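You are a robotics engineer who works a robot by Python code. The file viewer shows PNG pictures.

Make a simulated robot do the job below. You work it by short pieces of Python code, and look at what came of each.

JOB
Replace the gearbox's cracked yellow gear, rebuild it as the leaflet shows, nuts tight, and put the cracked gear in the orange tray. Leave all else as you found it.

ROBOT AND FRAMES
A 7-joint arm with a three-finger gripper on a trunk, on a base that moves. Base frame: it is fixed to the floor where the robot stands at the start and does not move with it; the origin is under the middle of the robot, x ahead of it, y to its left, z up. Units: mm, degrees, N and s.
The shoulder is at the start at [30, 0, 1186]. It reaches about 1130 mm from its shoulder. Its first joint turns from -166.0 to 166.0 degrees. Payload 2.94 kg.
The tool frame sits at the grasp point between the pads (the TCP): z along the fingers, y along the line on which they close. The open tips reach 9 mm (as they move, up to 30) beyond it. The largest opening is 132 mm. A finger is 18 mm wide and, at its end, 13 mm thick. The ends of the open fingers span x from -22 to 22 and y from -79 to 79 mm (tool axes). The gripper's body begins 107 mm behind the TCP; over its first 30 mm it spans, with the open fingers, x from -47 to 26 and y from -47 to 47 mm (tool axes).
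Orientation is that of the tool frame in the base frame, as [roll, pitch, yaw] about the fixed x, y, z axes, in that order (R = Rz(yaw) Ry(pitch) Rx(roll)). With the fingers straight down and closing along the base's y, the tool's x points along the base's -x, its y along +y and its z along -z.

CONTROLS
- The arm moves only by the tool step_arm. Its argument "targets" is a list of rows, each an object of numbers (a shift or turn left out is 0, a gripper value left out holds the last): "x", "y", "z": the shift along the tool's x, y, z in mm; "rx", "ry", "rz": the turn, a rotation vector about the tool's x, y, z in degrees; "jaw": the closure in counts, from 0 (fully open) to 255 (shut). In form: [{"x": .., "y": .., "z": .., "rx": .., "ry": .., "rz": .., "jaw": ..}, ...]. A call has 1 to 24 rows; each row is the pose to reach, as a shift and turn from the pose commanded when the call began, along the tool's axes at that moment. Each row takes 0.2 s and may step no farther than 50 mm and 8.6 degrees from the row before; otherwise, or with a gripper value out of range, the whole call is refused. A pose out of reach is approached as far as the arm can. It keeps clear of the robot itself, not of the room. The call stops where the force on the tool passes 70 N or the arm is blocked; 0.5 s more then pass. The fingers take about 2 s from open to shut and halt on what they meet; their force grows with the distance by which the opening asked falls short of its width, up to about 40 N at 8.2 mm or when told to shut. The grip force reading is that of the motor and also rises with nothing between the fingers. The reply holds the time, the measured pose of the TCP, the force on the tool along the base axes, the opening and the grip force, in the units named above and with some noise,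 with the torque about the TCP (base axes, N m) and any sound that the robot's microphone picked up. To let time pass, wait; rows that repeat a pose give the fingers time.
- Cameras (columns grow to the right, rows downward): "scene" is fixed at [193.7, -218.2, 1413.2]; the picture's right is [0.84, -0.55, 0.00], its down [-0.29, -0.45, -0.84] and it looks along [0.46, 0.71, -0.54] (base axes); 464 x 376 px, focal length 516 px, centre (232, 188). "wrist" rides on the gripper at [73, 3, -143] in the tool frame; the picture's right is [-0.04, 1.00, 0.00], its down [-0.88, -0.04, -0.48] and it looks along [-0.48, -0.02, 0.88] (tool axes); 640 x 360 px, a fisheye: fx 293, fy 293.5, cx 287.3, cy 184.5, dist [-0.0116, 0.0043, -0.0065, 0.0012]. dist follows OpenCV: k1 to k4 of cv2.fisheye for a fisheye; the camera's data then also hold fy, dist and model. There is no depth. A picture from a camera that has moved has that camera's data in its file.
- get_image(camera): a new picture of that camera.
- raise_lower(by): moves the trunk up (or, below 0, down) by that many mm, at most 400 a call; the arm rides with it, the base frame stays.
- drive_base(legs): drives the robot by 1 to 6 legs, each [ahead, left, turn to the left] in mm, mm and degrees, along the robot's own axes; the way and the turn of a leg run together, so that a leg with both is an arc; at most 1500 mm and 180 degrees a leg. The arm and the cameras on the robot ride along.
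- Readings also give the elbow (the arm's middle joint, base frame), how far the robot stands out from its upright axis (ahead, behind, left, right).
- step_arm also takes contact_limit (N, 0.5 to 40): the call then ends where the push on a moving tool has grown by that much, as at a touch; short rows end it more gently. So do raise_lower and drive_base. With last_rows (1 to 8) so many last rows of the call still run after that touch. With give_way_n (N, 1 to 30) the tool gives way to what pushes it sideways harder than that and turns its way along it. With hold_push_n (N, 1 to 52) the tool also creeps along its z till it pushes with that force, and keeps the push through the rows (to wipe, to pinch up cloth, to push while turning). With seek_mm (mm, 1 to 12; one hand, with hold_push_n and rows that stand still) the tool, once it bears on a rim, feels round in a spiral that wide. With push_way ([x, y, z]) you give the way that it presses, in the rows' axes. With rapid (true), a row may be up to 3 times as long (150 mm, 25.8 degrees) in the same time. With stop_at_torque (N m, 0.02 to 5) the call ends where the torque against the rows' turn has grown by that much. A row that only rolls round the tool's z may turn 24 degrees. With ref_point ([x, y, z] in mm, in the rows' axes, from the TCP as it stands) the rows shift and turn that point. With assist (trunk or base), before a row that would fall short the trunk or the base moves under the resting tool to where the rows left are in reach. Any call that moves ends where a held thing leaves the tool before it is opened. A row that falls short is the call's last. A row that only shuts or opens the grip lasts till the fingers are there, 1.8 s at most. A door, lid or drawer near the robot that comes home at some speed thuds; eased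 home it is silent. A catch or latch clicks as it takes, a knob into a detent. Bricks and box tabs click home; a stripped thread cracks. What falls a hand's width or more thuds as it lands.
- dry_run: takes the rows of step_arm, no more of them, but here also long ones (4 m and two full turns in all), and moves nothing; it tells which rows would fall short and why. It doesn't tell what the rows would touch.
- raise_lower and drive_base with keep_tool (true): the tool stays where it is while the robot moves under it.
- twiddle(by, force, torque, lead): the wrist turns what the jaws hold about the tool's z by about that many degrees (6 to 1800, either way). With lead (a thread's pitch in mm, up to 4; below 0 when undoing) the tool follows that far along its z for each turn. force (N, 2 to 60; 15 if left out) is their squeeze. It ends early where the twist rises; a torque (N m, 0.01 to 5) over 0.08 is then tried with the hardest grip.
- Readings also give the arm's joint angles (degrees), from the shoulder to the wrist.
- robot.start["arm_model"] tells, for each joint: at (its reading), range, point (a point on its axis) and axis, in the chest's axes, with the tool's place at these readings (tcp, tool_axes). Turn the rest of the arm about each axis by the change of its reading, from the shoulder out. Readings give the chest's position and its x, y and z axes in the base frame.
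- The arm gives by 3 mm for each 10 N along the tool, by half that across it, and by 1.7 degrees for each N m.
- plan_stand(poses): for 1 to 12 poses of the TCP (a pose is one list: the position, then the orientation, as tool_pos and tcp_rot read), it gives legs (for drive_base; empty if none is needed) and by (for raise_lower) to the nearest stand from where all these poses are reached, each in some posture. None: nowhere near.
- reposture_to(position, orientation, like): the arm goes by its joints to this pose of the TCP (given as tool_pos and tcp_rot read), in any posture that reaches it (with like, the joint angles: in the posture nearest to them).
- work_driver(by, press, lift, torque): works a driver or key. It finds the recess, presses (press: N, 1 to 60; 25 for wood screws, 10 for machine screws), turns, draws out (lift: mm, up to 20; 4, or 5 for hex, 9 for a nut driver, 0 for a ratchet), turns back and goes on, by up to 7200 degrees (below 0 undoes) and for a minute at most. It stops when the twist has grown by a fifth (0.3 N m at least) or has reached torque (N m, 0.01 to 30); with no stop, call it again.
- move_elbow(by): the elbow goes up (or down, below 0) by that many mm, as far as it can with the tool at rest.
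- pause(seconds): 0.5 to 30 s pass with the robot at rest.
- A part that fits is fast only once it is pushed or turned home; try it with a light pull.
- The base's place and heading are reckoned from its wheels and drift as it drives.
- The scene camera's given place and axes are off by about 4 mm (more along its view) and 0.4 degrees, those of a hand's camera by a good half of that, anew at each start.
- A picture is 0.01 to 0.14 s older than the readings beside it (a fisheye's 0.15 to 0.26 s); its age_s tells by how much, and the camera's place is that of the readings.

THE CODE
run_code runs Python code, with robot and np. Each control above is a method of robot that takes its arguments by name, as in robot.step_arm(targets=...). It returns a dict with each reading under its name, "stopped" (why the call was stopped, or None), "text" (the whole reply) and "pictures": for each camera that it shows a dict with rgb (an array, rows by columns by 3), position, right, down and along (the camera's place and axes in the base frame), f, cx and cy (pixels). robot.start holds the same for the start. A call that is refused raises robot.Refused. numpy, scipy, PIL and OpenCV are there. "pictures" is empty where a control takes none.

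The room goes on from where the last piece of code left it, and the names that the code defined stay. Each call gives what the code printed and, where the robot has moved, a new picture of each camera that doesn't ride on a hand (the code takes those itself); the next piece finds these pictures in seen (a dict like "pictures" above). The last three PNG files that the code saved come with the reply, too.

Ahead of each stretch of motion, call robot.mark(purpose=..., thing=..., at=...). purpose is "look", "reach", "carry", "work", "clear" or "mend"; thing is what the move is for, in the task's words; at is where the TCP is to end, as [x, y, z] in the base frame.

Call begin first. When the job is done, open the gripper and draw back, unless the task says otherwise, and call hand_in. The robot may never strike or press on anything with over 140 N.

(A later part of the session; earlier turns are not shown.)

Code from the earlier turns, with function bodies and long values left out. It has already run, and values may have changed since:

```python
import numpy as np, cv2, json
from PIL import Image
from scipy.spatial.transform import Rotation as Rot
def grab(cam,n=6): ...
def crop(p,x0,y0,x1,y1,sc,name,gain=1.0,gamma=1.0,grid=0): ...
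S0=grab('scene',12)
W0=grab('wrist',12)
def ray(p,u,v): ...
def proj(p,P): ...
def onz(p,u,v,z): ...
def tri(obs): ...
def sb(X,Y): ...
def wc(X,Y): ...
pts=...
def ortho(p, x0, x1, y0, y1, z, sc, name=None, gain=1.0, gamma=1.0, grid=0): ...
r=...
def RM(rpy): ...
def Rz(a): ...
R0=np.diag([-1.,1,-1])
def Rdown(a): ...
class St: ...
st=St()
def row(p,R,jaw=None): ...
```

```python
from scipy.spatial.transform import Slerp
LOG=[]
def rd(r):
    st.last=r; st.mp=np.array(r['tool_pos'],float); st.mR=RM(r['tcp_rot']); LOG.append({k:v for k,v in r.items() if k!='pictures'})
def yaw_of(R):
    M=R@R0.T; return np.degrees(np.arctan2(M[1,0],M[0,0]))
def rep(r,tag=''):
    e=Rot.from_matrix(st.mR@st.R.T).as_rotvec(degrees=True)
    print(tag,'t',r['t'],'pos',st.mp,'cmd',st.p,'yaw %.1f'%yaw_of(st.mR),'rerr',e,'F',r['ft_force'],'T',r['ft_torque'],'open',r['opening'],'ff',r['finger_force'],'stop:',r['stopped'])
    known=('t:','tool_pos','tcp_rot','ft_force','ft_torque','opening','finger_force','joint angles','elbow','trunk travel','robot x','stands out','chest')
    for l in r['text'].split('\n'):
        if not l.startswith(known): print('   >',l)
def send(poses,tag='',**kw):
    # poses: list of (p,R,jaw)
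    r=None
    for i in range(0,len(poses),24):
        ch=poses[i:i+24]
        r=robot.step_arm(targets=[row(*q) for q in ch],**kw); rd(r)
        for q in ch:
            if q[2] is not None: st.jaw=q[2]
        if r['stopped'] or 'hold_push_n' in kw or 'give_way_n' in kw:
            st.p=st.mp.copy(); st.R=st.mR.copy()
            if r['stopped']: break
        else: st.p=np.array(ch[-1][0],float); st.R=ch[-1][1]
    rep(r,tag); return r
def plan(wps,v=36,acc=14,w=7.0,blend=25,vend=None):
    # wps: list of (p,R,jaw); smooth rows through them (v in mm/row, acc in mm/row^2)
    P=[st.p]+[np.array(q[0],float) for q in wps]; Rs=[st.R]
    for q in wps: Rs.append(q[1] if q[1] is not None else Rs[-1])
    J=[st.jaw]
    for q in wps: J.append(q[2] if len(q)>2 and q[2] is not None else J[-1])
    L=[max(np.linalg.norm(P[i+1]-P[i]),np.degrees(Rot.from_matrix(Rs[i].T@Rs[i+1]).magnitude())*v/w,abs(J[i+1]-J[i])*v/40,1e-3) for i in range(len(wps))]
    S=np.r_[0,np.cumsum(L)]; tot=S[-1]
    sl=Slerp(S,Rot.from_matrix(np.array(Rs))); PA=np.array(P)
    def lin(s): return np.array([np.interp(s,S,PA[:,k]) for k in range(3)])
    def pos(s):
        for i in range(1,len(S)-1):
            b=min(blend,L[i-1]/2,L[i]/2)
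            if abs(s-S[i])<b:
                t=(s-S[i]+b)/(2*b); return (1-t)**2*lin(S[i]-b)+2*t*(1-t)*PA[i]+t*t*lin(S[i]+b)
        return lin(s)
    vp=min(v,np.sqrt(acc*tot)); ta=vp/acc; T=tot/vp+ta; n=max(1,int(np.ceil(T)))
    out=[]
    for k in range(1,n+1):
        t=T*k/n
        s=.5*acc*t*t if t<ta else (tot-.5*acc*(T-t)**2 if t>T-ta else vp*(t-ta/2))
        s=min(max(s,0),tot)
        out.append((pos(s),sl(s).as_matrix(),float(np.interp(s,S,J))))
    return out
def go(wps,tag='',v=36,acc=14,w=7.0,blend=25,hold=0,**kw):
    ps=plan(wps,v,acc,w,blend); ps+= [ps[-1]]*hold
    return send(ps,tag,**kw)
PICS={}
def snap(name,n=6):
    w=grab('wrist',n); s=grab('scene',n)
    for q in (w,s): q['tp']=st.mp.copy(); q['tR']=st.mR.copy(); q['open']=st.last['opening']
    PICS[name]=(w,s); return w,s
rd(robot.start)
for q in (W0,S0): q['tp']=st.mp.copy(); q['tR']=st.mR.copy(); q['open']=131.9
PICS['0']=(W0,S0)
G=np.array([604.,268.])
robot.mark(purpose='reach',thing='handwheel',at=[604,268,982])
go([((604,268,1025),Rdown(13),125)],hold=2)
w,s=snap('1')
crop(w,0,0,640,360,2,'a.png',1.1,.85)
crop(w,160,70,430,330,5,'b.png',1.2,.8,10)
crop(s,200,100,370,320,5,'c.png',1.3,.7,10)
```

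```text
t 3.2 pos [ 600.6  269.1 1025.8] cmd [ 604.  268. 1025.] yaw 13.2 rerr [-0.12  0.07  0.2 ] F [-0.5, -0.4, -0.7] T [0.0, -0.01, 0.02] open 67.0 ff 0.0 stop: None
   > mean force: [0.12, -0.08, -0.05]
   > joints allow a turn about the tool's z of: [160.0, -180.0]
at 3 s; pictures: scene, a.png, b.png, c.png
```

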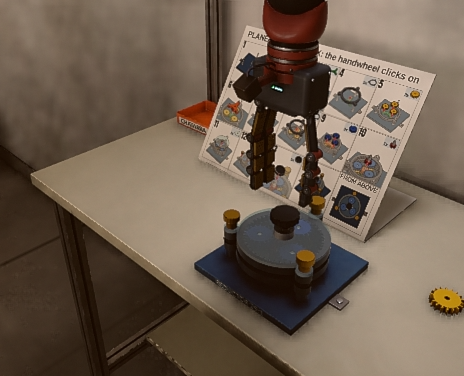

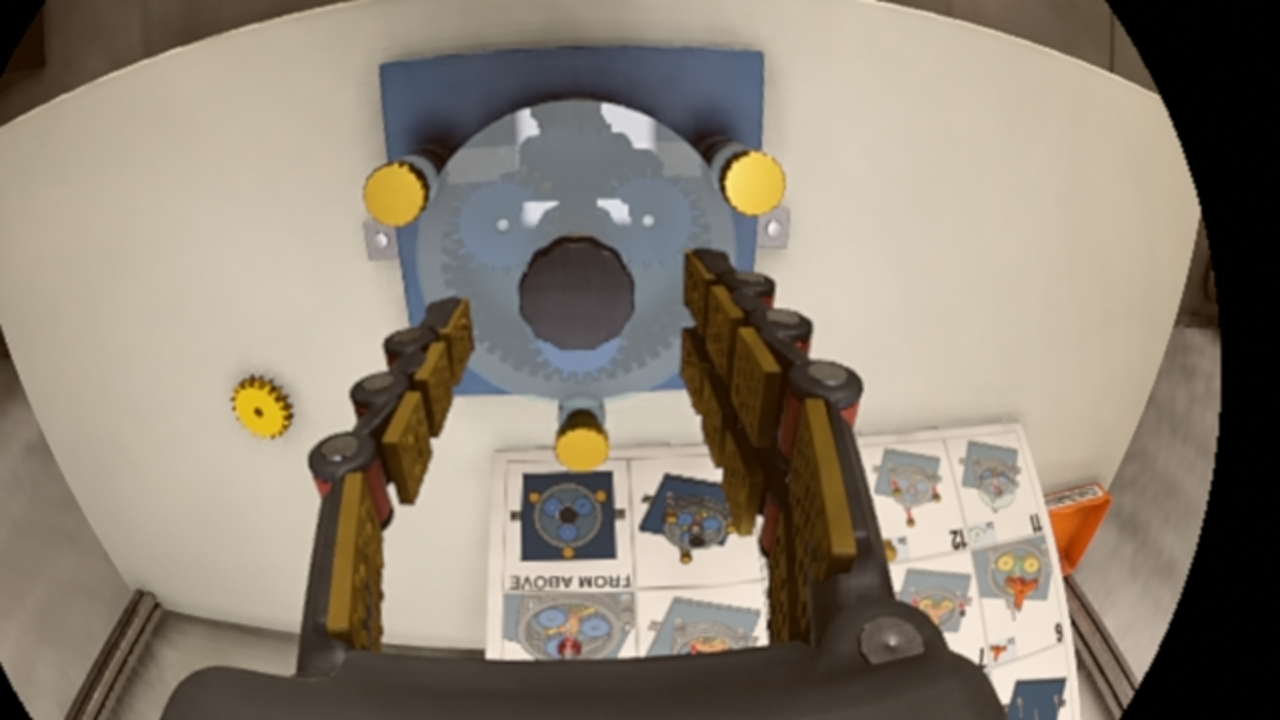

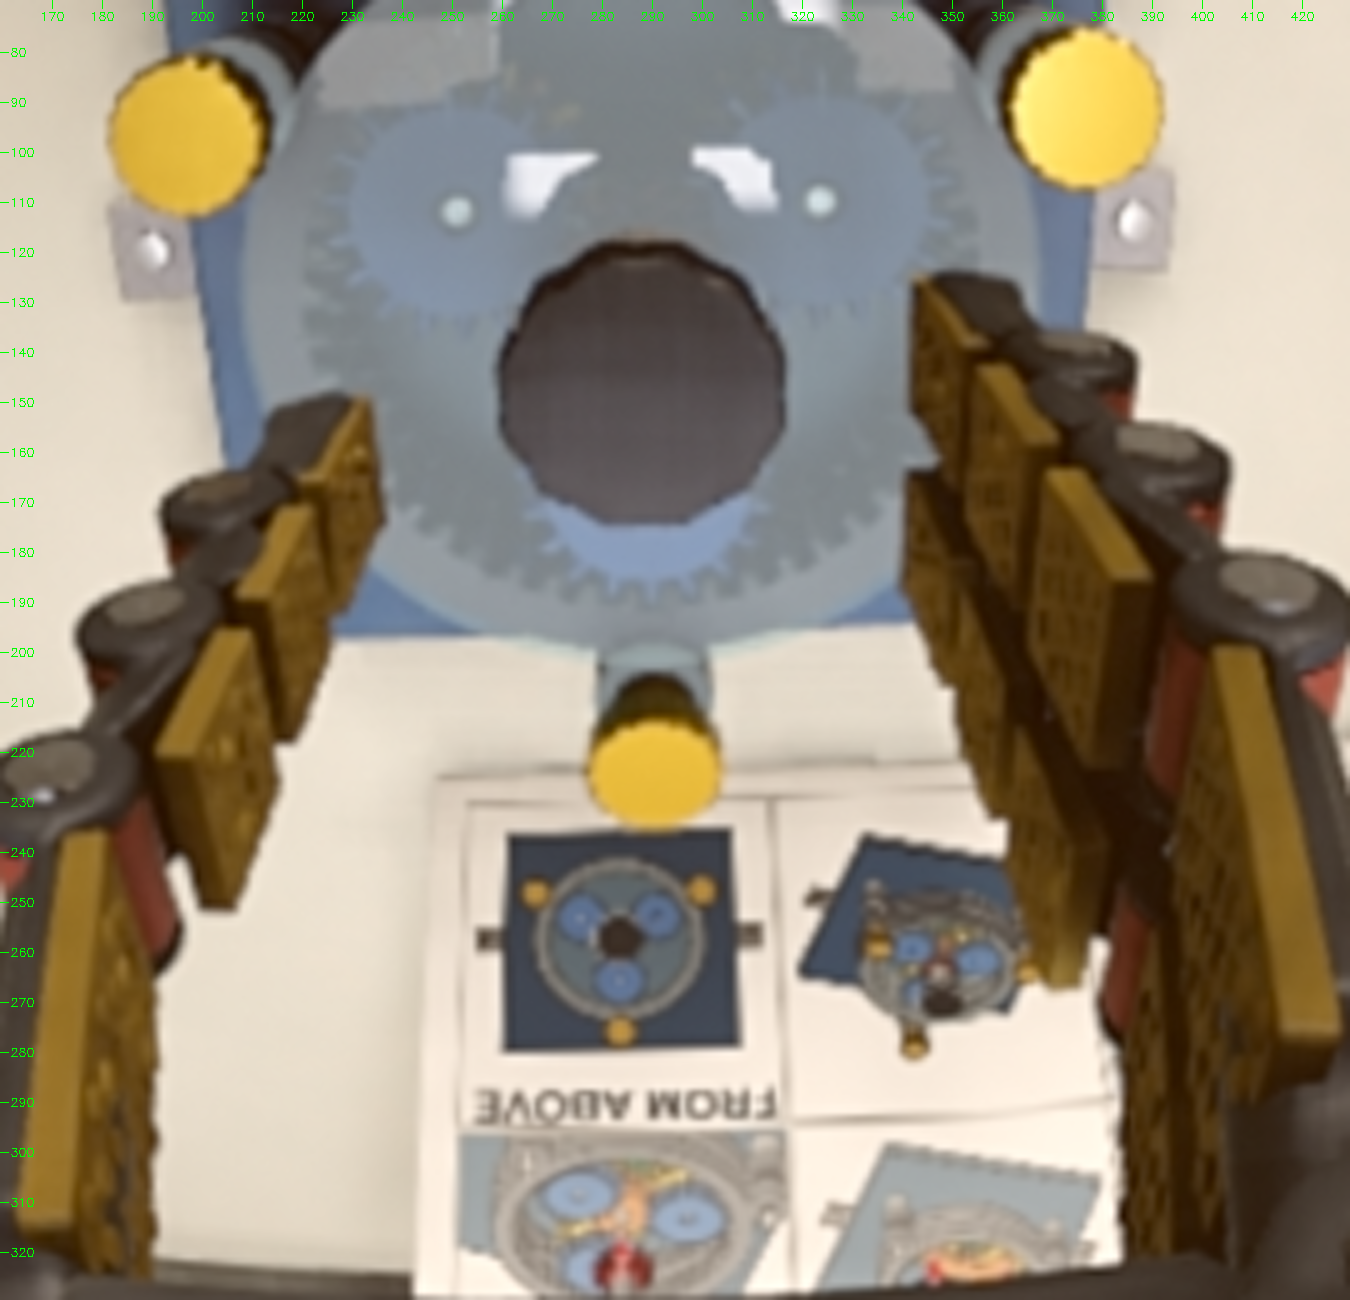

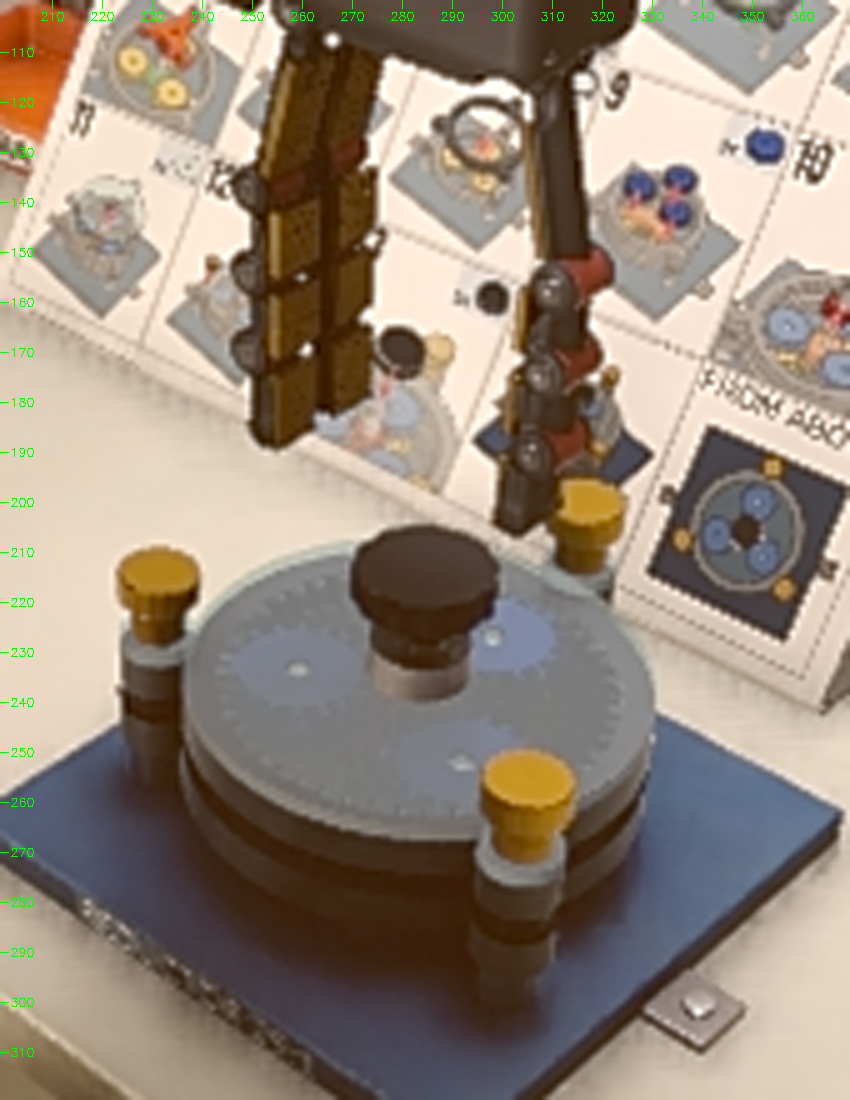

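```python
for k in PICS:
    w=PICS[k][0]; R=w['tR']; print(k,R.T@(w['position']-w['tp']),np.round(R.T@w['right'],4)*1000,np.round(R.T@w['along'],4)*1000)
print(st.last['text'])
r=robot.pause(seconds=0.5); print(r['text'])
print(robot.get_image(camera='wrist')['pictures']['wrist']['position'],PICS['1'][0]['position'])
```

```text
0 [  74.01    2.72 -142.9 ] [-42.4 999.2   0.7] [-474.   -20.6  880.2]
1 [  72.92    1.28 -143.78] [-45.6 999.   -1.1] [-473.4  -20.6  880.6]
t: 3.2
tool_pos: [600.6, 269.1, 1025.8]
tcp_rot: [-179.9, -0.1, -166.8]
ft_force: [-0.5, -0.4, -0.7]
mean force: [0.12, -0.08, -0.05]
ft_torque: [0.0, -0.01, 0.02]
opening: 67.0
finger_force: 0.0
joint angles: [-25.0, 21.6, 24.5, 81.7, 0.0, 52.0, 12.0]
elbow: [276.2, 117.0, 1519.6]
joints allow a turn about the tool's z of: [160.0, -180.0]
trunk travel left (down, up): [-250.0, 290.0]
robot x, y, heading: [1.0, 0.2, 0.1]
stands out: [665.0, 270.0, 327.0, 270.0]
chest position: [6.8, 3.1, 1185.5]
chest axes: [[1.0, 0.0, -0.0047], [0.0, 1.0, -0.0029], [0.0047, 0.0029, 1.0]]
t: 3.8
tool_pos: [600.9, 269.4, 1025.7]
tcp_rot: [-179.9, -0.1, -166.8]
ft_force: [-0.3, 0.5, -0.1]
mean force: [0.19, 0.02, 0.1]
ft_torque: [-0.04, 0.02, -0.01]
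opening: 67.0
finger_force: 0.0
joint angles: [-25.0, 21.6, 24.5, 81.6, 0.0, 52.0, 12.0]
elbow: [276.2, 117.0, 1519.6]
trunk travel left (down, up): [-250.0, 290.0]
robot x, y, heading: [1.0, 0.2, 0.1]
stands out: [665.0, 270.0, 327.0, 270.0]
chest position: [7.0, 3.2, 1185.4]
chest axes: [[1.0, 0.0, -0.0049], [0.0, 1.0, -0.003], [0.0049, 0.003, 1.0]]
[ 529.8  254.3 1169.6] [ 529.5  254.  1169.7]
at 4 s; pictures: scene
```

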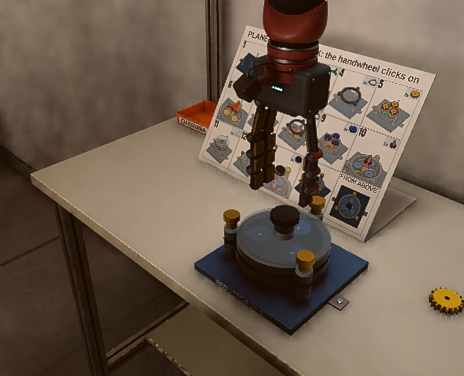

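```python
rd(r)
w,s=PICS['1']
def mosaic(items,name):
    ims=[crop(p,x0,y0,x1,y1,sc,'_t.png',g,gm,gr) for (p,x0,y0,x1,y1,sc,g,gm,gr) in items]
    H=max(i.shape[0] for i in ims); ims=[np.pad(i,((0,H-i.shape[0]),(0,6),(0,0))) for i in ims]
    Image.fromarray(np.hstack(ims)).save(name); import os; os.remove('_t.png')
mosaic([(w,195,135,250,225,11,1.4,.7,5),(w,330,115,385,225,11,1.4,.7,5)],'a.png')
mosaic([(W0,135,155,190,225,11,1.4,.7,5),(W0,385,125,440,230,11,1.4,.7,5)],'b.png')
mosaic([(s,240,150,285,200,14,1.6,.6,5),(s,290,165,330,215,14,1.6,.6,5)],'c.png')
```

```text
at 4 s; pictures: a.png, b.png, c.png
```

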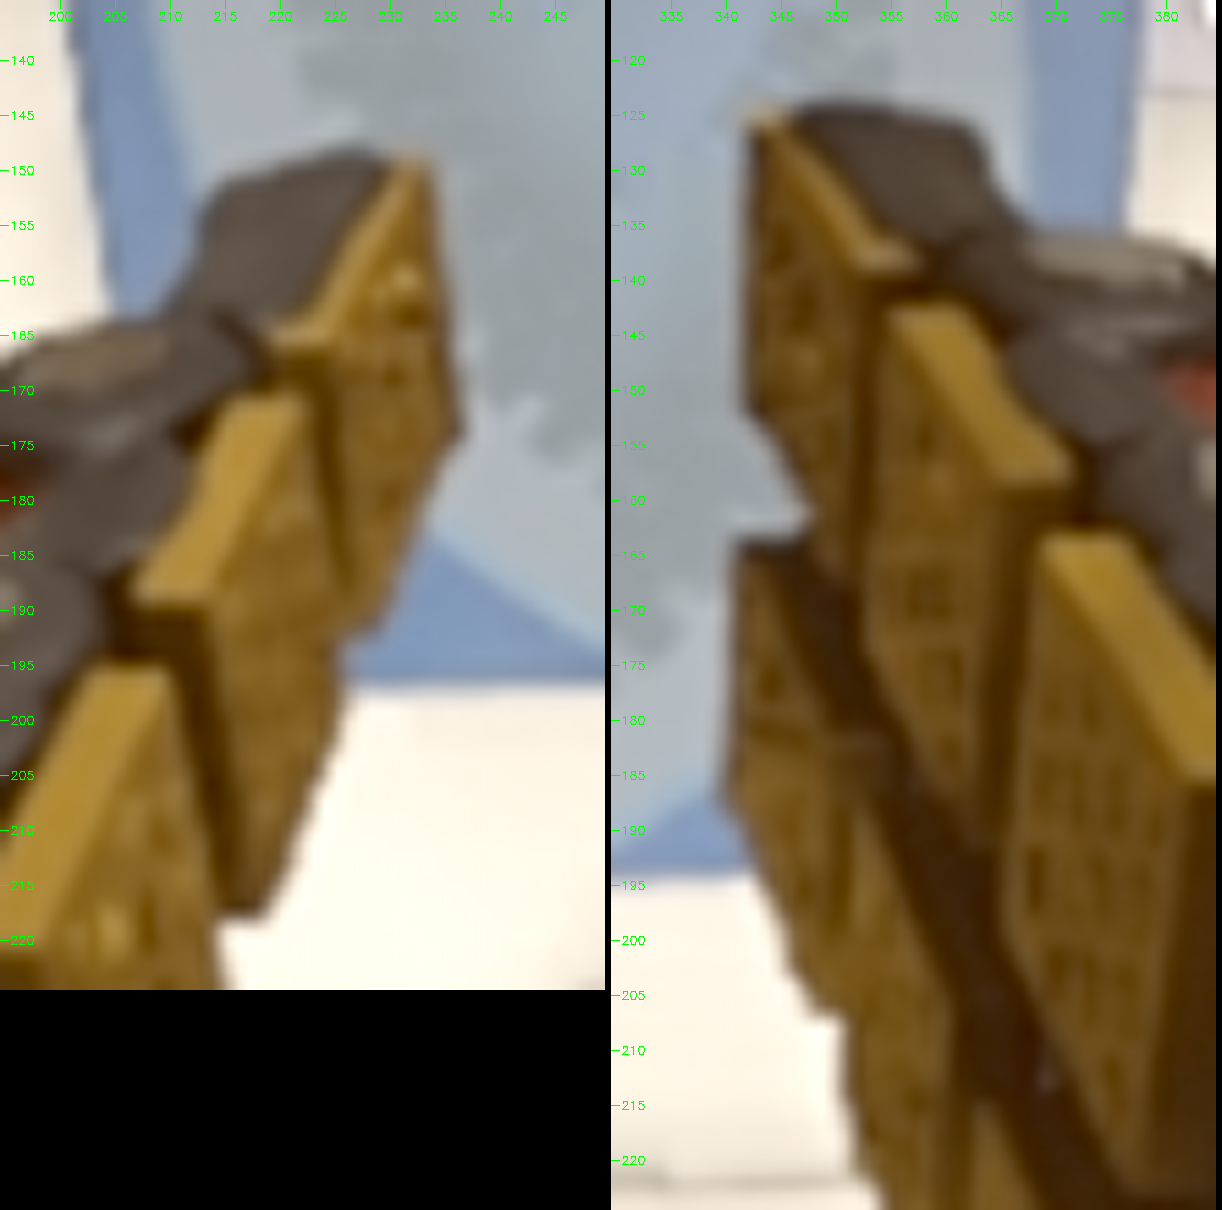

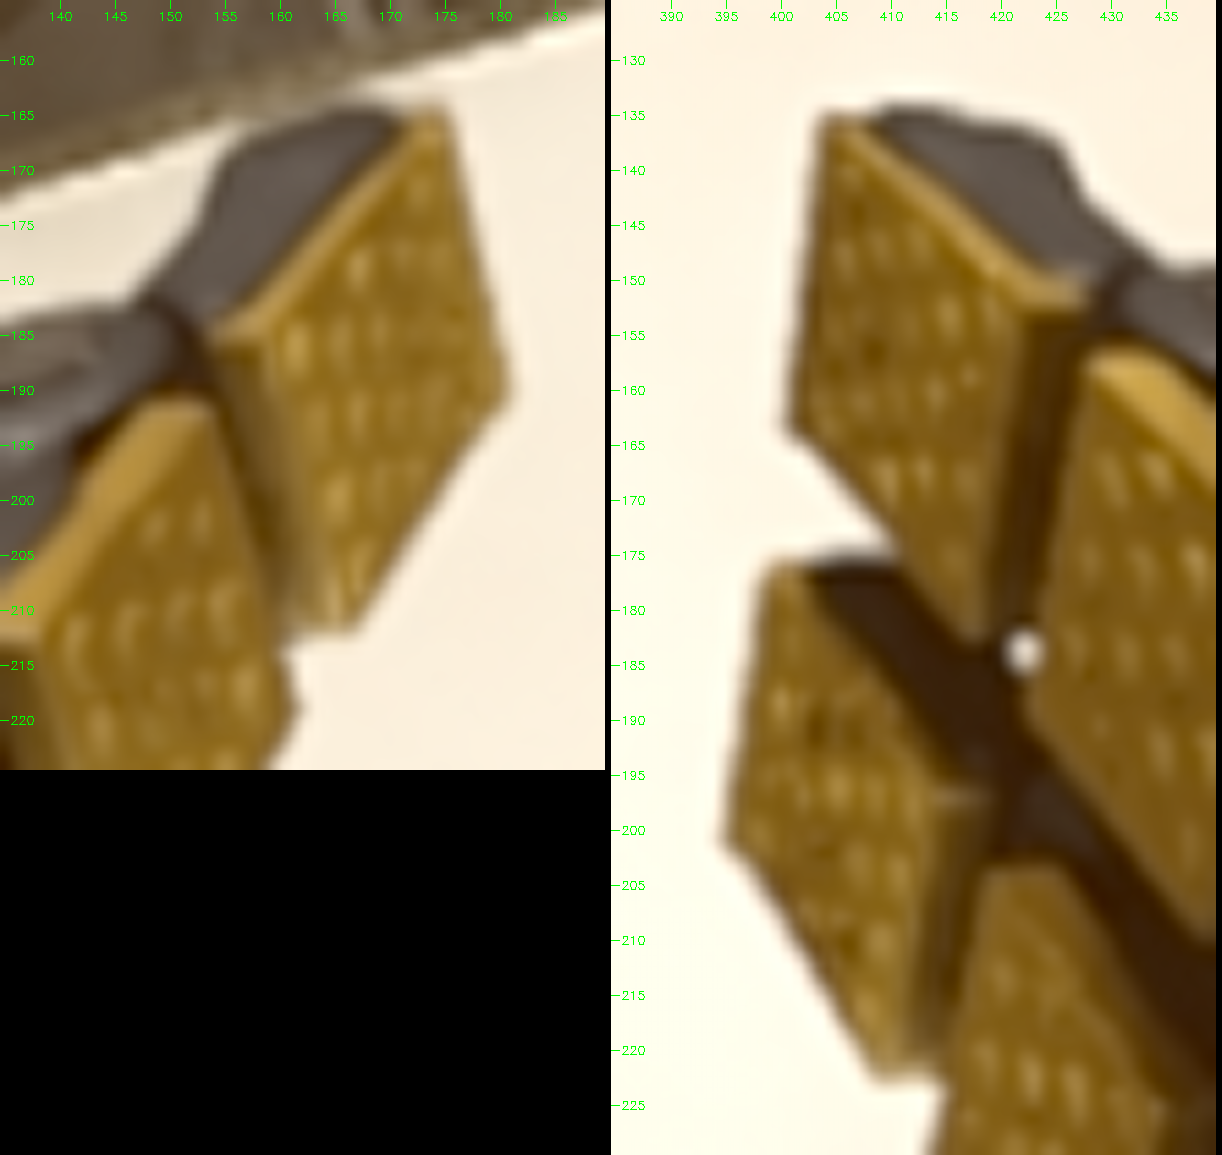

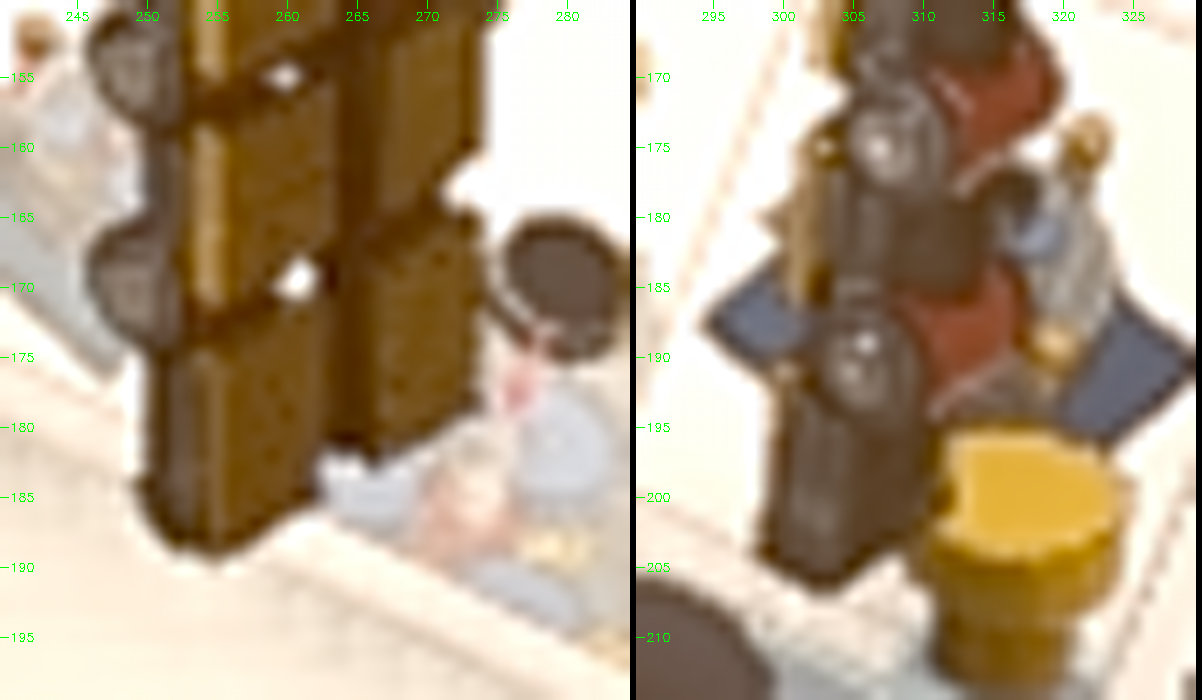

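```python
from scipy.optimize import least_squares
w1,s1=PICS['1']
def blob(p,u,v,rad,fn,thr=0.5):
    a=np.asarray(p['rgb'],np.float32); sc=6
    x0,y0=int(u-rad),int(v-rad); x0=max(x0,0);y0=max(y0,0); sub=cv2.resize(a[y0:y0+2*rad+1,x0:x0+2*rad+1],None,fx=sc,fy=sc,interpolation=cv2.INTER_CUBIC)
    f=fn(sub); c=(int((u-x0+.5)*sc),int((v-y0+.5)*sc)); m=(f>thr*f[c[1],c[0]]+(1-thr)*np.percentile(f,20)).astype(np.uint8)
    n,l=cv2.connectedComponents(m); m=(l==l[c[1],c[0]]).astype(np.uint8)
    cn=max(cv2.findContours(m,cv2.RETR_EXTERNAL,cv2.CHAIN_APPROX_NONE)[0],key=len)[:,0,:]
    return (cn+.5)/sc-.5+[x0,y0]
def circ(P):
    A=np.c_[2*P[:,0],2*P[:,1],np.ones(len(P))]; b=(P[:,:2]**2).sum(1); c=np.linalg.lstsq(A,b,rcond=None)[0]; r=np.sqrt(c[2]+c[0]**2+c[1]**2)
    return c[:2],r,np.std(np.hypot(*(P[:,:2]-c[:2]).T)-r)
def bcen(p,u,v,rad,fn,z,thr=.5):
    cn=blob(p,u,v,rad,fn,thr); P=np.array([onz(p,a,b,z) for a,b in cn]); c,r,e=circ(P); uv=proj(p,[c[0],c[1],z])[0]
    return uv,c,r,e
red=lambda a:a[...,0]-a[...,2]
OBS=[] # (pic, cam, name, u, v)
for nm,pk,ci,u,v,rad,z in [('nL','1',0,377,91,20,951),('nR','1',0,197,97,20,951),('nB','1',0,290.5,224,17,951),('nL','0',0,337.8,219,13,951),('nR','0',0,230,241,13,951),('nB','0',0,304,292,11,951),('nL','0',1,231.2,214,11,951),('nR','0',1,305.2,255.5,12,951),('nB','0',1,316.6,199.6,10,951)]:
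    uv,c,rr,e=bcen(PICS[pk][ci],u,v,rad,red,z,.75); print(nm,pk,ci,uv,c,round(rr,2),round(e,2))
crop(w1,170,10,410,130,5,'a.png',1.2,.8,10)
crop(w1,100,175,160,230,14,'b.png',1.0,1,5)
```

```text
nL 1 0 [377.41  91.65] [552.56 328.62] 11.54 0.22
nR 1 0 [196.51  97.27] [582.57 192.3 ] 11.53 0.18
nB 1 0 [290.61 224.45] [685.14 286.03] 11.25 0.17
nL 0 0 [337.89 218.25] [547.51 328.17] 11.35 0.32
nR 0 0 [229.84 240.56] [576.99 191.77] 10.73 0.25
nB 0 0 [303.97 292.11] [680.24 285.76] 10.91 0.32
nL 0 1 [231.27 214.17] [548.55 328.37] 10.4 0.42
nR 0 1 [305.45 255.86] [580.25 188.99] 11.28 0.32
nB 0 1 [316.78 200.16] [684.99 285.92] 11.41 0.45
at 4 s; pictures: a.png, b.png
```

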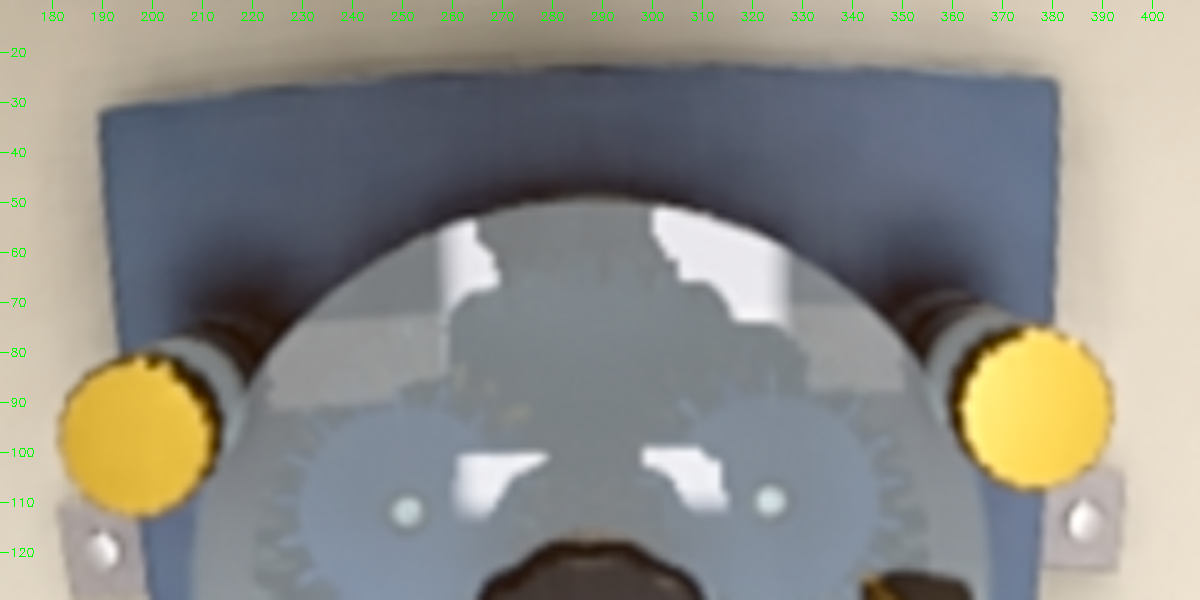

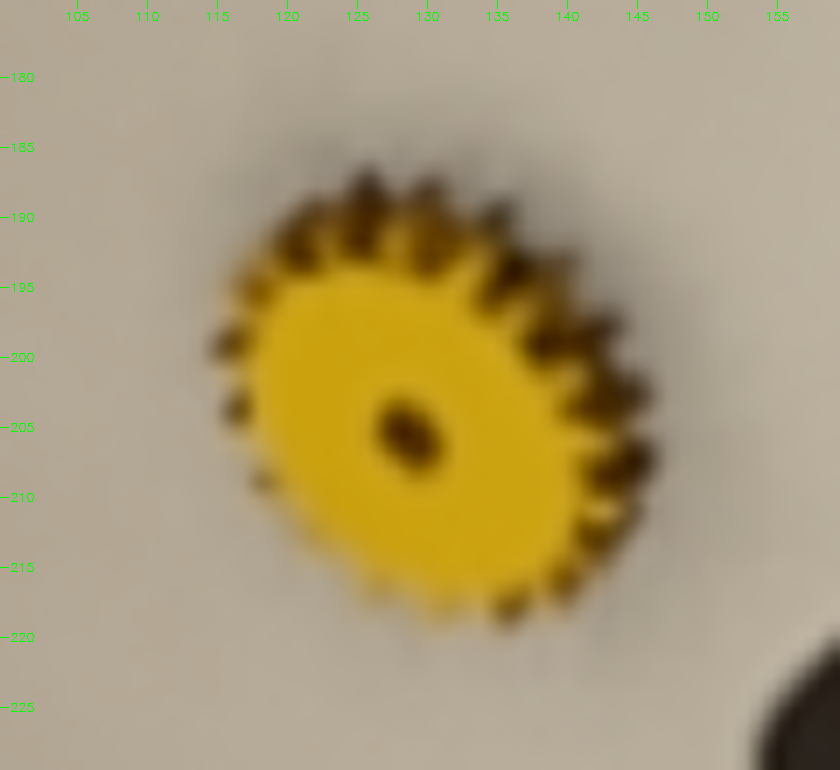

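```python
CW=dict(f=293.0,fy=293.5,cx=287.3,cy=184.5,dist=W0['dist'],model='fisheye')
Mp0=np.array([73.,3,-143]); 
a=np.array([-.476,-.0206,.880]);a/=np.linalg.norm(a); rr=np.array([-.044,.999,0.]); rr-=a*(rr@a); rr/=np.linalg.norm(rr); MR0=np.c_[rr,np.cross(a,rr),a]
SR0=np.c_[S0['right'],S0['down'],S0['along']]; Sp0=np.array(S0['position'])
def RV(v): return Rot.from_rotvec(v,degrees=True).as_matrix()
def mkcam(base,p,R): 
    q=dict(base); q['position']=p; q['right'],q['down'],q['along']=R[:,0],R[:,1],R[:,2]; return q
CS=dict(f=516.5,cx=232.,cy=188.)
OBS=[('1',0,'nL',377.41,91.65),('1',0,'nR',196.51,97.27),('1',0,'nB',290.61,224.45),('0',0,'nL',337.89,218.4),('0',0,'nR',229.84,240.7),('0',0,'nB',303.97,292.2),
('0',1,'nL',231.27,214.17),('0',1,'nR',305.3,255.7),('0',1,'nB',316.7,199.9),
('0',1,'wh',*sb(700,201)),('0',0,'wh',*wc(724,795)),('1',0,'wh',287.9,147.2),
('0',1,'pL',*sb(523,343)),('0',0,'pL',*wc(840,571)),('1',0,'pL',323.6,109.7),
('0',1,'pR',*sb(750,475)),('0',0,'pR',*wc(572,629)),('1',0,'pR',251.1,111.8),('0',1,'pB',*sb(795,297)),
('0',1,'cFL',*sb(67,549)),('0',0,'cFL',*wc(1026,105)),('1',0,'cFL',381.3,25.8),
('0',1,'cFR',*sb(740,1015)),('0',0,'cFR',*wc(236,301)),('1',0,'cFR',189.3,31.8),
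('0',1,'cBR',*sb(1285,543)),('0',0,'cBR',*wc(492,860)),('0',0,'cBL',*wc(1137,733)),
('0',1,'sp',446.4,297.5),('0',0,'sp',*wc(147,933)),('1',0,'sp',128.7,205.7)]
FOBS=[(67.,[(234.0,148.7),(236.8,174.3),(342.2,124.7),(341.5,152),(340.5,163.3),(339.4,187.5)]),(131.9,[(175.2,163.6),(181.3,190.5),(403.3,134.7),(400.2,164),(398.3,175.3),(394.3,201.2)])]
def fpts(op,z,hw=9,xo=13): return np.array([[hw,-op/2,z],[-hw,-op/2,z],[xo+hw,op/2,z],[xo-hw,op/2,z],[-xo+hw,op/2,z],[-xo-hw,op/2,z]])
SF=[('1',0,[(2,255.2,189.2),(3,262.3,185.6),(4,266.8,182.6),(5,273.8,179)])]
def bundle(verbose=True,sp=0.6,sr=0.1):
    pk=sorted({o[0] for o in OBS}); free=sorted({o[2] for o in OBS}-{'nL','nR','nB','wh','pL','pR','pB','cFL','cFR','cBR','cBL'})
    def unpack(x):
        d={}; d['Mp']=Mp0+x[0:3]; d['MR']=RV(x[3:6])@MR0; d['Sp']=Sp0+x[6:9]; d['SR']=RV(x[9:12])@SR0
        gx,gy,ga,rn,zn,zw,rp,zp,ap,hb,zb,hw,xo=x[12:25]; L={}
        for n,a in (('nB',0),('nL',120),('nR',240)):
            L[n]=np.array([gx+rn*np.cos(np.radians(ga+a)),gy+rn*np.sin(np.radians(ga+a)),zn]); L['p'+n[1]]=np.array([gx+rp*np.cos(np.radians(ap+a)),gy+rp*np.sin(np.radians(ap+a)),zp])
        for n,a in (('cBL',45),('cFL',135),('cFR',225),('cBR',315)): L[n]=np.array([gx+hb*2**.5*np.cos(np.radians(ga+a)),gy+hb*2**.5*np.sin(np.radians(ga+a)),zb])
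        L['wh']=np.array([gx,gy,zw]); i=25; d['hw']=hw; d['xo']=xo
        d['fz']=x[i:i+len(FOBS)]; i+=len(FOBS); d['e']={}
        for k in pk: d['e'][k]=x[i:i+6]; i+=6
        for n in free: L[n]=x[i:i+3]; i+=3
        d['L']=L; d['g']=x[12:25]; return d
    def res(x,show=False):
        d=unpack(x); o=[x[0:3]/2,x[3:6]/.25,x[6:9]/4,x[9:12]/.4,[(d['hw']-9)/.5,(d['xo']-13)/.5,(d['fz'][1]-9)/.7]]
        sc=mkcam(CS,d['Sp'],d['SR']); T={}
        for k in pk:
            e=d['e'][k]; w=PICS[k][0]; T[k]=(w['tp']+e[:3],RV(e[3:])@w['tR']); o+= [e[:3]/sp,e[3:]/sr]
        for k,c,n,u,v in OBS:
            cam=sc if c else mkcam(CW,T[k][0]+T[k][1]@d['Mp'],T[k][1]@d['MR']); e=proj(cam,d['L'][n])[0]-[u,v]; o.append(e/.35)
            if show and np.abs(e).max()>.6: print(k,c,n,e)
        tc=mkcam(CW,d['Mp'],d['MR'])
        for (op,uv),z in zip(FOBS,d['fz']):
            e=proj(tc,fpts(op,z,d['hw'],d['xo']))-uv; o.append(e.ravel()/.5)
            if show: print('fing',op,round(z,2),e.ravel())
        for k,fi,l in SF:
            P=fpts(FOBS[fi][0],d['fz'][fi],d['hw'],d['xo'])@T[k][1].T+T[k][0]
            for j,u,v in l:
                e=proj(sc,P[j])[0]-[u,v]; o.append(e/.7)
                if show: print('sf',e)
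        return np.concatenate([np.ravel(q) for q in o])
    x0=np.r_[np.zeros(12),605,268,13,81,951,966,36,920,13,97,868,9,13,[20]*len(FOBS),np.zeros(6*len(pk))]
    for n in free: x0=np.r_[x0,tri([(PICS[k][c],u,v) for k,c,m,u,v in OBS if m==n])[0]]
    so=least_squares(res,x0); d=unpack(so.x); sd=np.sqrt(np.diag(np.linalg.inv(so.jac.T@so.jac)))
    if verbose:
        res(so.x,True); print('cost',2*so.cost,len(so.fun)-len(x0)); print('mount',so.x[:6],sd[:6]); print('scene',so.x[6:12]); print('g',d['g'],'\nsd',sd[12:25]); print('e',d['e']); print(d['L'])
    return d
CAL=bundle()
def cams(k):
    w,s=PICS[k]; q=mkcam(w,w['tp']+w['tR']@CAL['Mp'],w['tR']@CAL['MR']); return q,mkcam(s,CAL['Sp'],CAL['SR'])
```

```text
1 0 wh [0.03 0.83]
fing 67.0 27.87 [-0.24 -0.27  0.16 -0.12 -0.07  0.01 -0.26  0.11  0.29 -0.    0.21  0.41]
fing 131.9 8.56 [ 0.15  0.21 -0.01 -0.09  0.15  0.14 -0.25 -0.29  0.03  0.12  0.06 -0.23]
sf [-0.1   0.71]
sf [ 0.83 -0.39]
sf [-0.3   0.64]
sf [ 0.41 -0.27]
cost 40.68726418340786 79
mount [ 0.22 -0.51  2.32  0.04  0.03 -0.25] [0.36 0.42 0.71 0.11 0.12 0.1 ]
scene [ 2.96  0.04 -4.96 -0.2   0.03  0.06]
g [609.14 269.87  12.65  82.76 941.73 956.81  37.37 911.52  12.63  98.92 860.64   8.96  12.81] 
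sd [0.75 0.55 0.12 0.32 1.23 1.24 0.22 1.33 0.3  0.36 1.47 0.1  0.12]
e {'0': array([-0.42,  0.64,  0.07,  0.02,  0.02,  0.09]), '1': array([ 0.36, -0.64,  0.05, -0.02, -0.02, -0.05])}
{'nB': array([689.9 , 287.99, 941.73]), 'pB': array([645.61, 278.05, 911.52]), 'nL': array([553.07, 330.75, 941.73]), 'pL': array([583.83, 297.37, 911.52]), 'nR': array([584.46, 190.88, 941.73]), 'pR': array([597.99, 234.21, 911.52]), 'cBL': array([684.01, 388.06, 860.64]), 'cFL': array([490.96, 344.74, 860.64]), 'cFR': array([534.28, 151.69, 860.64]), 'cBR': array([727.32, 195.01, 860.64]), 'wh': array([609.14, 269.87, 956.81]), 'sp': array([766.18,  74.68, 860.32])}
at 4 s; pictures: none, as the robot has not moved
```

```python
def tip(op): return 30-68+np.sqrt(68**2-(op/2-16.7)**2)
def jw(op): return float(np.clip(255*(1-op/131.6),0,255))
G=CAL['g'][:2].copy(); GA=CAL['g'][2]
w,s=cams('1')
cn=blob(w,288,147,36,lambda a:-a[...,2],.6); P=np.array([onz(w,a,b,956.8) for a,b in cn]); c,r,e=circ(P); print(c,r,e)
an=np.arctan2(*(P[:,:2]-c).T[::-1]); ra=np.hypot(*(P[:,:2]-c).T)
for n in (8,10,12,14,16):
    z=np.mean((ra-r)*np.exp(1j*n*an))*2; print(n,abs(z),np.degrees(np.angle(z))/n)
def overlay(p,x0,y0,x1,y1,sc,name,curves,gain=1.3,gamma=.7):
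    b=crop(p,x0,y0,x1,y1,sc,name,gain,gamma,10)
    for C,col in curves:
        uv=(proj(p,C)-[x0,y0]+.5)*sc
        if len(uv)==1: cv2.drawMarker(b,tuple(int(q) for q in uv[0]),col,cv2.MARKER_CROSS,10,1)
        else: cv2.polylines(b,[np.round(uv*16).astype(np.int32)],False,col,1,cv2.LINE_AA,4)
    Image.fromarray(b).save(name)
def ring(c,r,z,a0=0,a1=360): 
    t=np.radians(np.linspace(a0,a1,73)); return np.c_[c[0]+r*np.cos(t),c[1]+r*np.sin(t),np.full(73,z)]
w,s=cams('0'); N={k:CAL['L']['n'+k][:2] for k in 'LRB'}
cv=[(ring(G,75,z,215,250),(0,255,0)) for z in (870,880,890,900,910,920)]+[(ring(N['R'],10,z,200,270),(0,255,255)) for z in (860,870,880,890,900,910,920,930,940)]+[(ring(G,15,z,200,270),(255,0,255)) for z in (910,920,930,940,950)]+[(ring(G,75,914,-30,170),(255,0,0))]
overlay(s,215,190,340,310,11,'a.png',cv,1.6,.55)
crop(s,215,190,340,310,11,'b.png',2.5,.6)
```

```text
[607.7  270.26] 22.95931177970372 0.6131483359654335
8 0.03980402786701027 20.75410104529937
10 0.14319138321183428 14.125877112036912
12 0.3202207191390159 -2.7880986094784017
14 0.1616353872167784 -1.7045831503018498
16 0.05432326326397496 -6.0027449334258725
at 4 s; pictures: a.png, b.png
```

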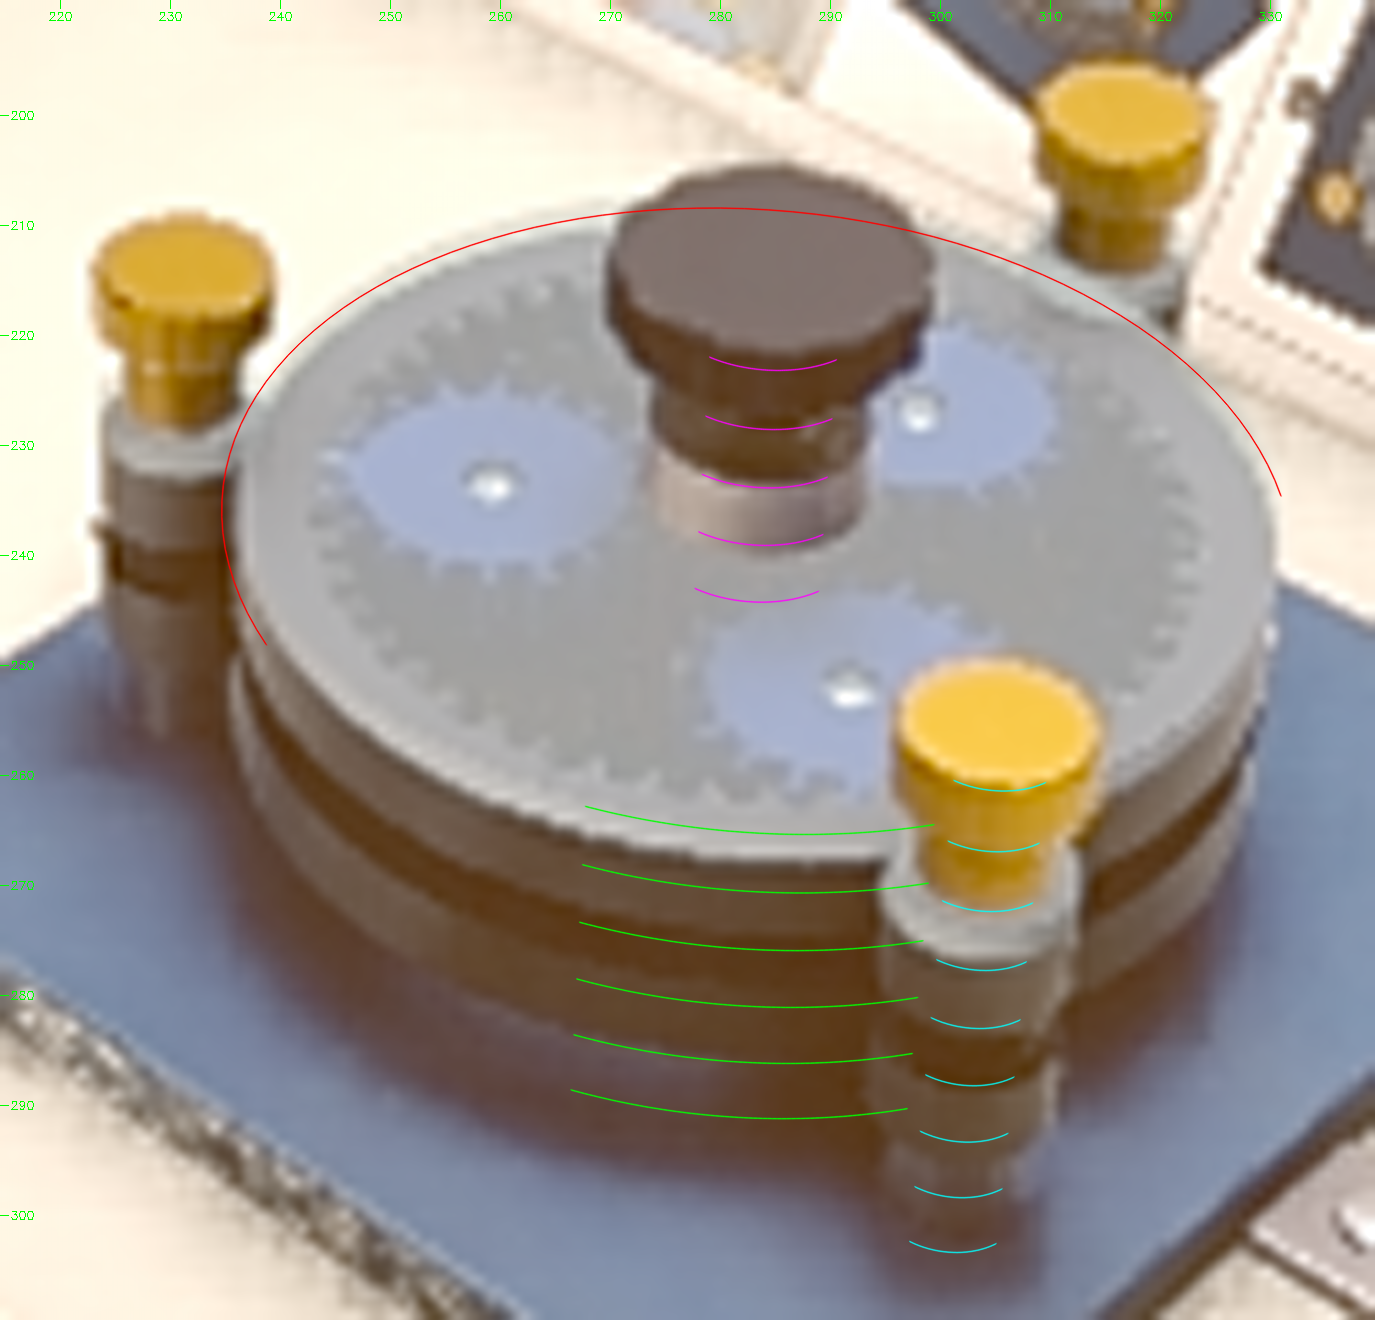

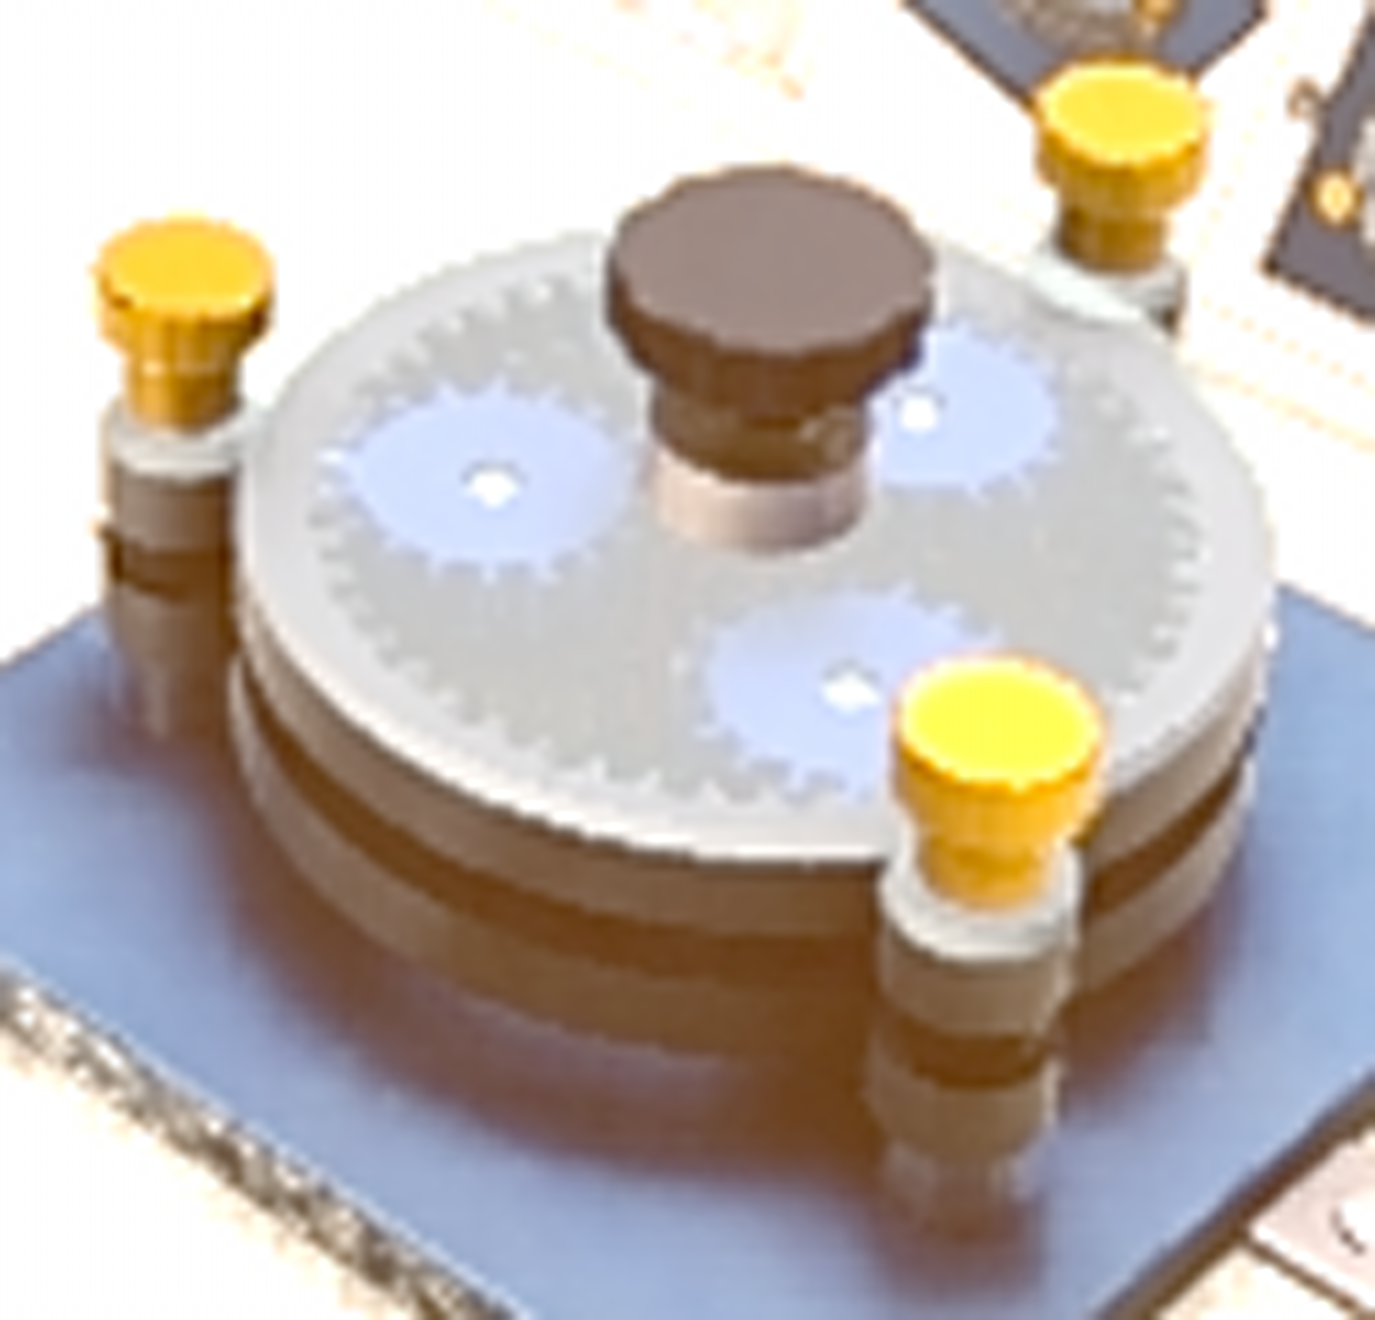

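```python
def sync(): st.p=st.mp.copy(); st.R=st.mR.copy()
eu=np.array([np.cos(np.radians(GA)),np.sin(np.radians(GA))]); ev=np.array([-eu[1],eu[0]])
def T(u,v): return G+u*eu+v*ev
def uvof(p): d=np.array(p[:2])-G; return np.array([d@eu,d@ev])
def P3(xy,z): return np.array([xy[0],xy[1],z],float)
RG=Rdown(GA)
def grip(jaw,tag='grip',n=2,**kw):
    return send([(st.p,st.R,jaw)]*n,tag,**kw)
def Fuv(r=None):
    r=r or st.last; f=np.array(r.get('mean force',r['ft_force'])); return np.array([f[:2]@eu,f[:2]@ev,f[2]])
sync()
robot.mark(purpose='reach',thing='handwheel',at=[*G,973.5])
go([(P3(G,1000),RG,jw(58)),(P3(G,973.5),RG,jw(54))],'down',v=22,acc=10)
r=grip(jw(34),n=3); print(Fuv())
w,s=snap('2'); w,s=cams('2')
crop(w,180,60,400,280,5,'a.png',1.2,.8,10)
crop(s,215,150,340,290,8,'b.png',1.6,.6,10)
```

```text
down t 5.3 pos [610.9 267.5 974.2] cmd [609.14 269.87 973.5 ] yaw 12.4 rerr [ 0.17  0.14 -0.25] F [-0.3, -0.9, 0.1] T [-0.02, -0.01, -0.01] open 54.2 ff 0.1 stop: None
   > joints allow a turn about the tool's z of: [160.0, -180.0]
grip t 6.8 pos [611.  268.3 975.5] cmd [609.14 269.87 973.5 ] yaw 12.4 rerr [ 0.17  0.14 -0.25] F [1.1, 0.0, 0.6] T [0.01, -0.04, -0.02] open 43.9 ff 31.8 stop: None
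   > mean force: [0.1, 0.01, 0.13]
   > joints allow a turn about the tool's z of: [160.0, -180.0]
[ 0.1  -0.01  0.13]
at 7 s; pictures: scene, a.png, b.png
```

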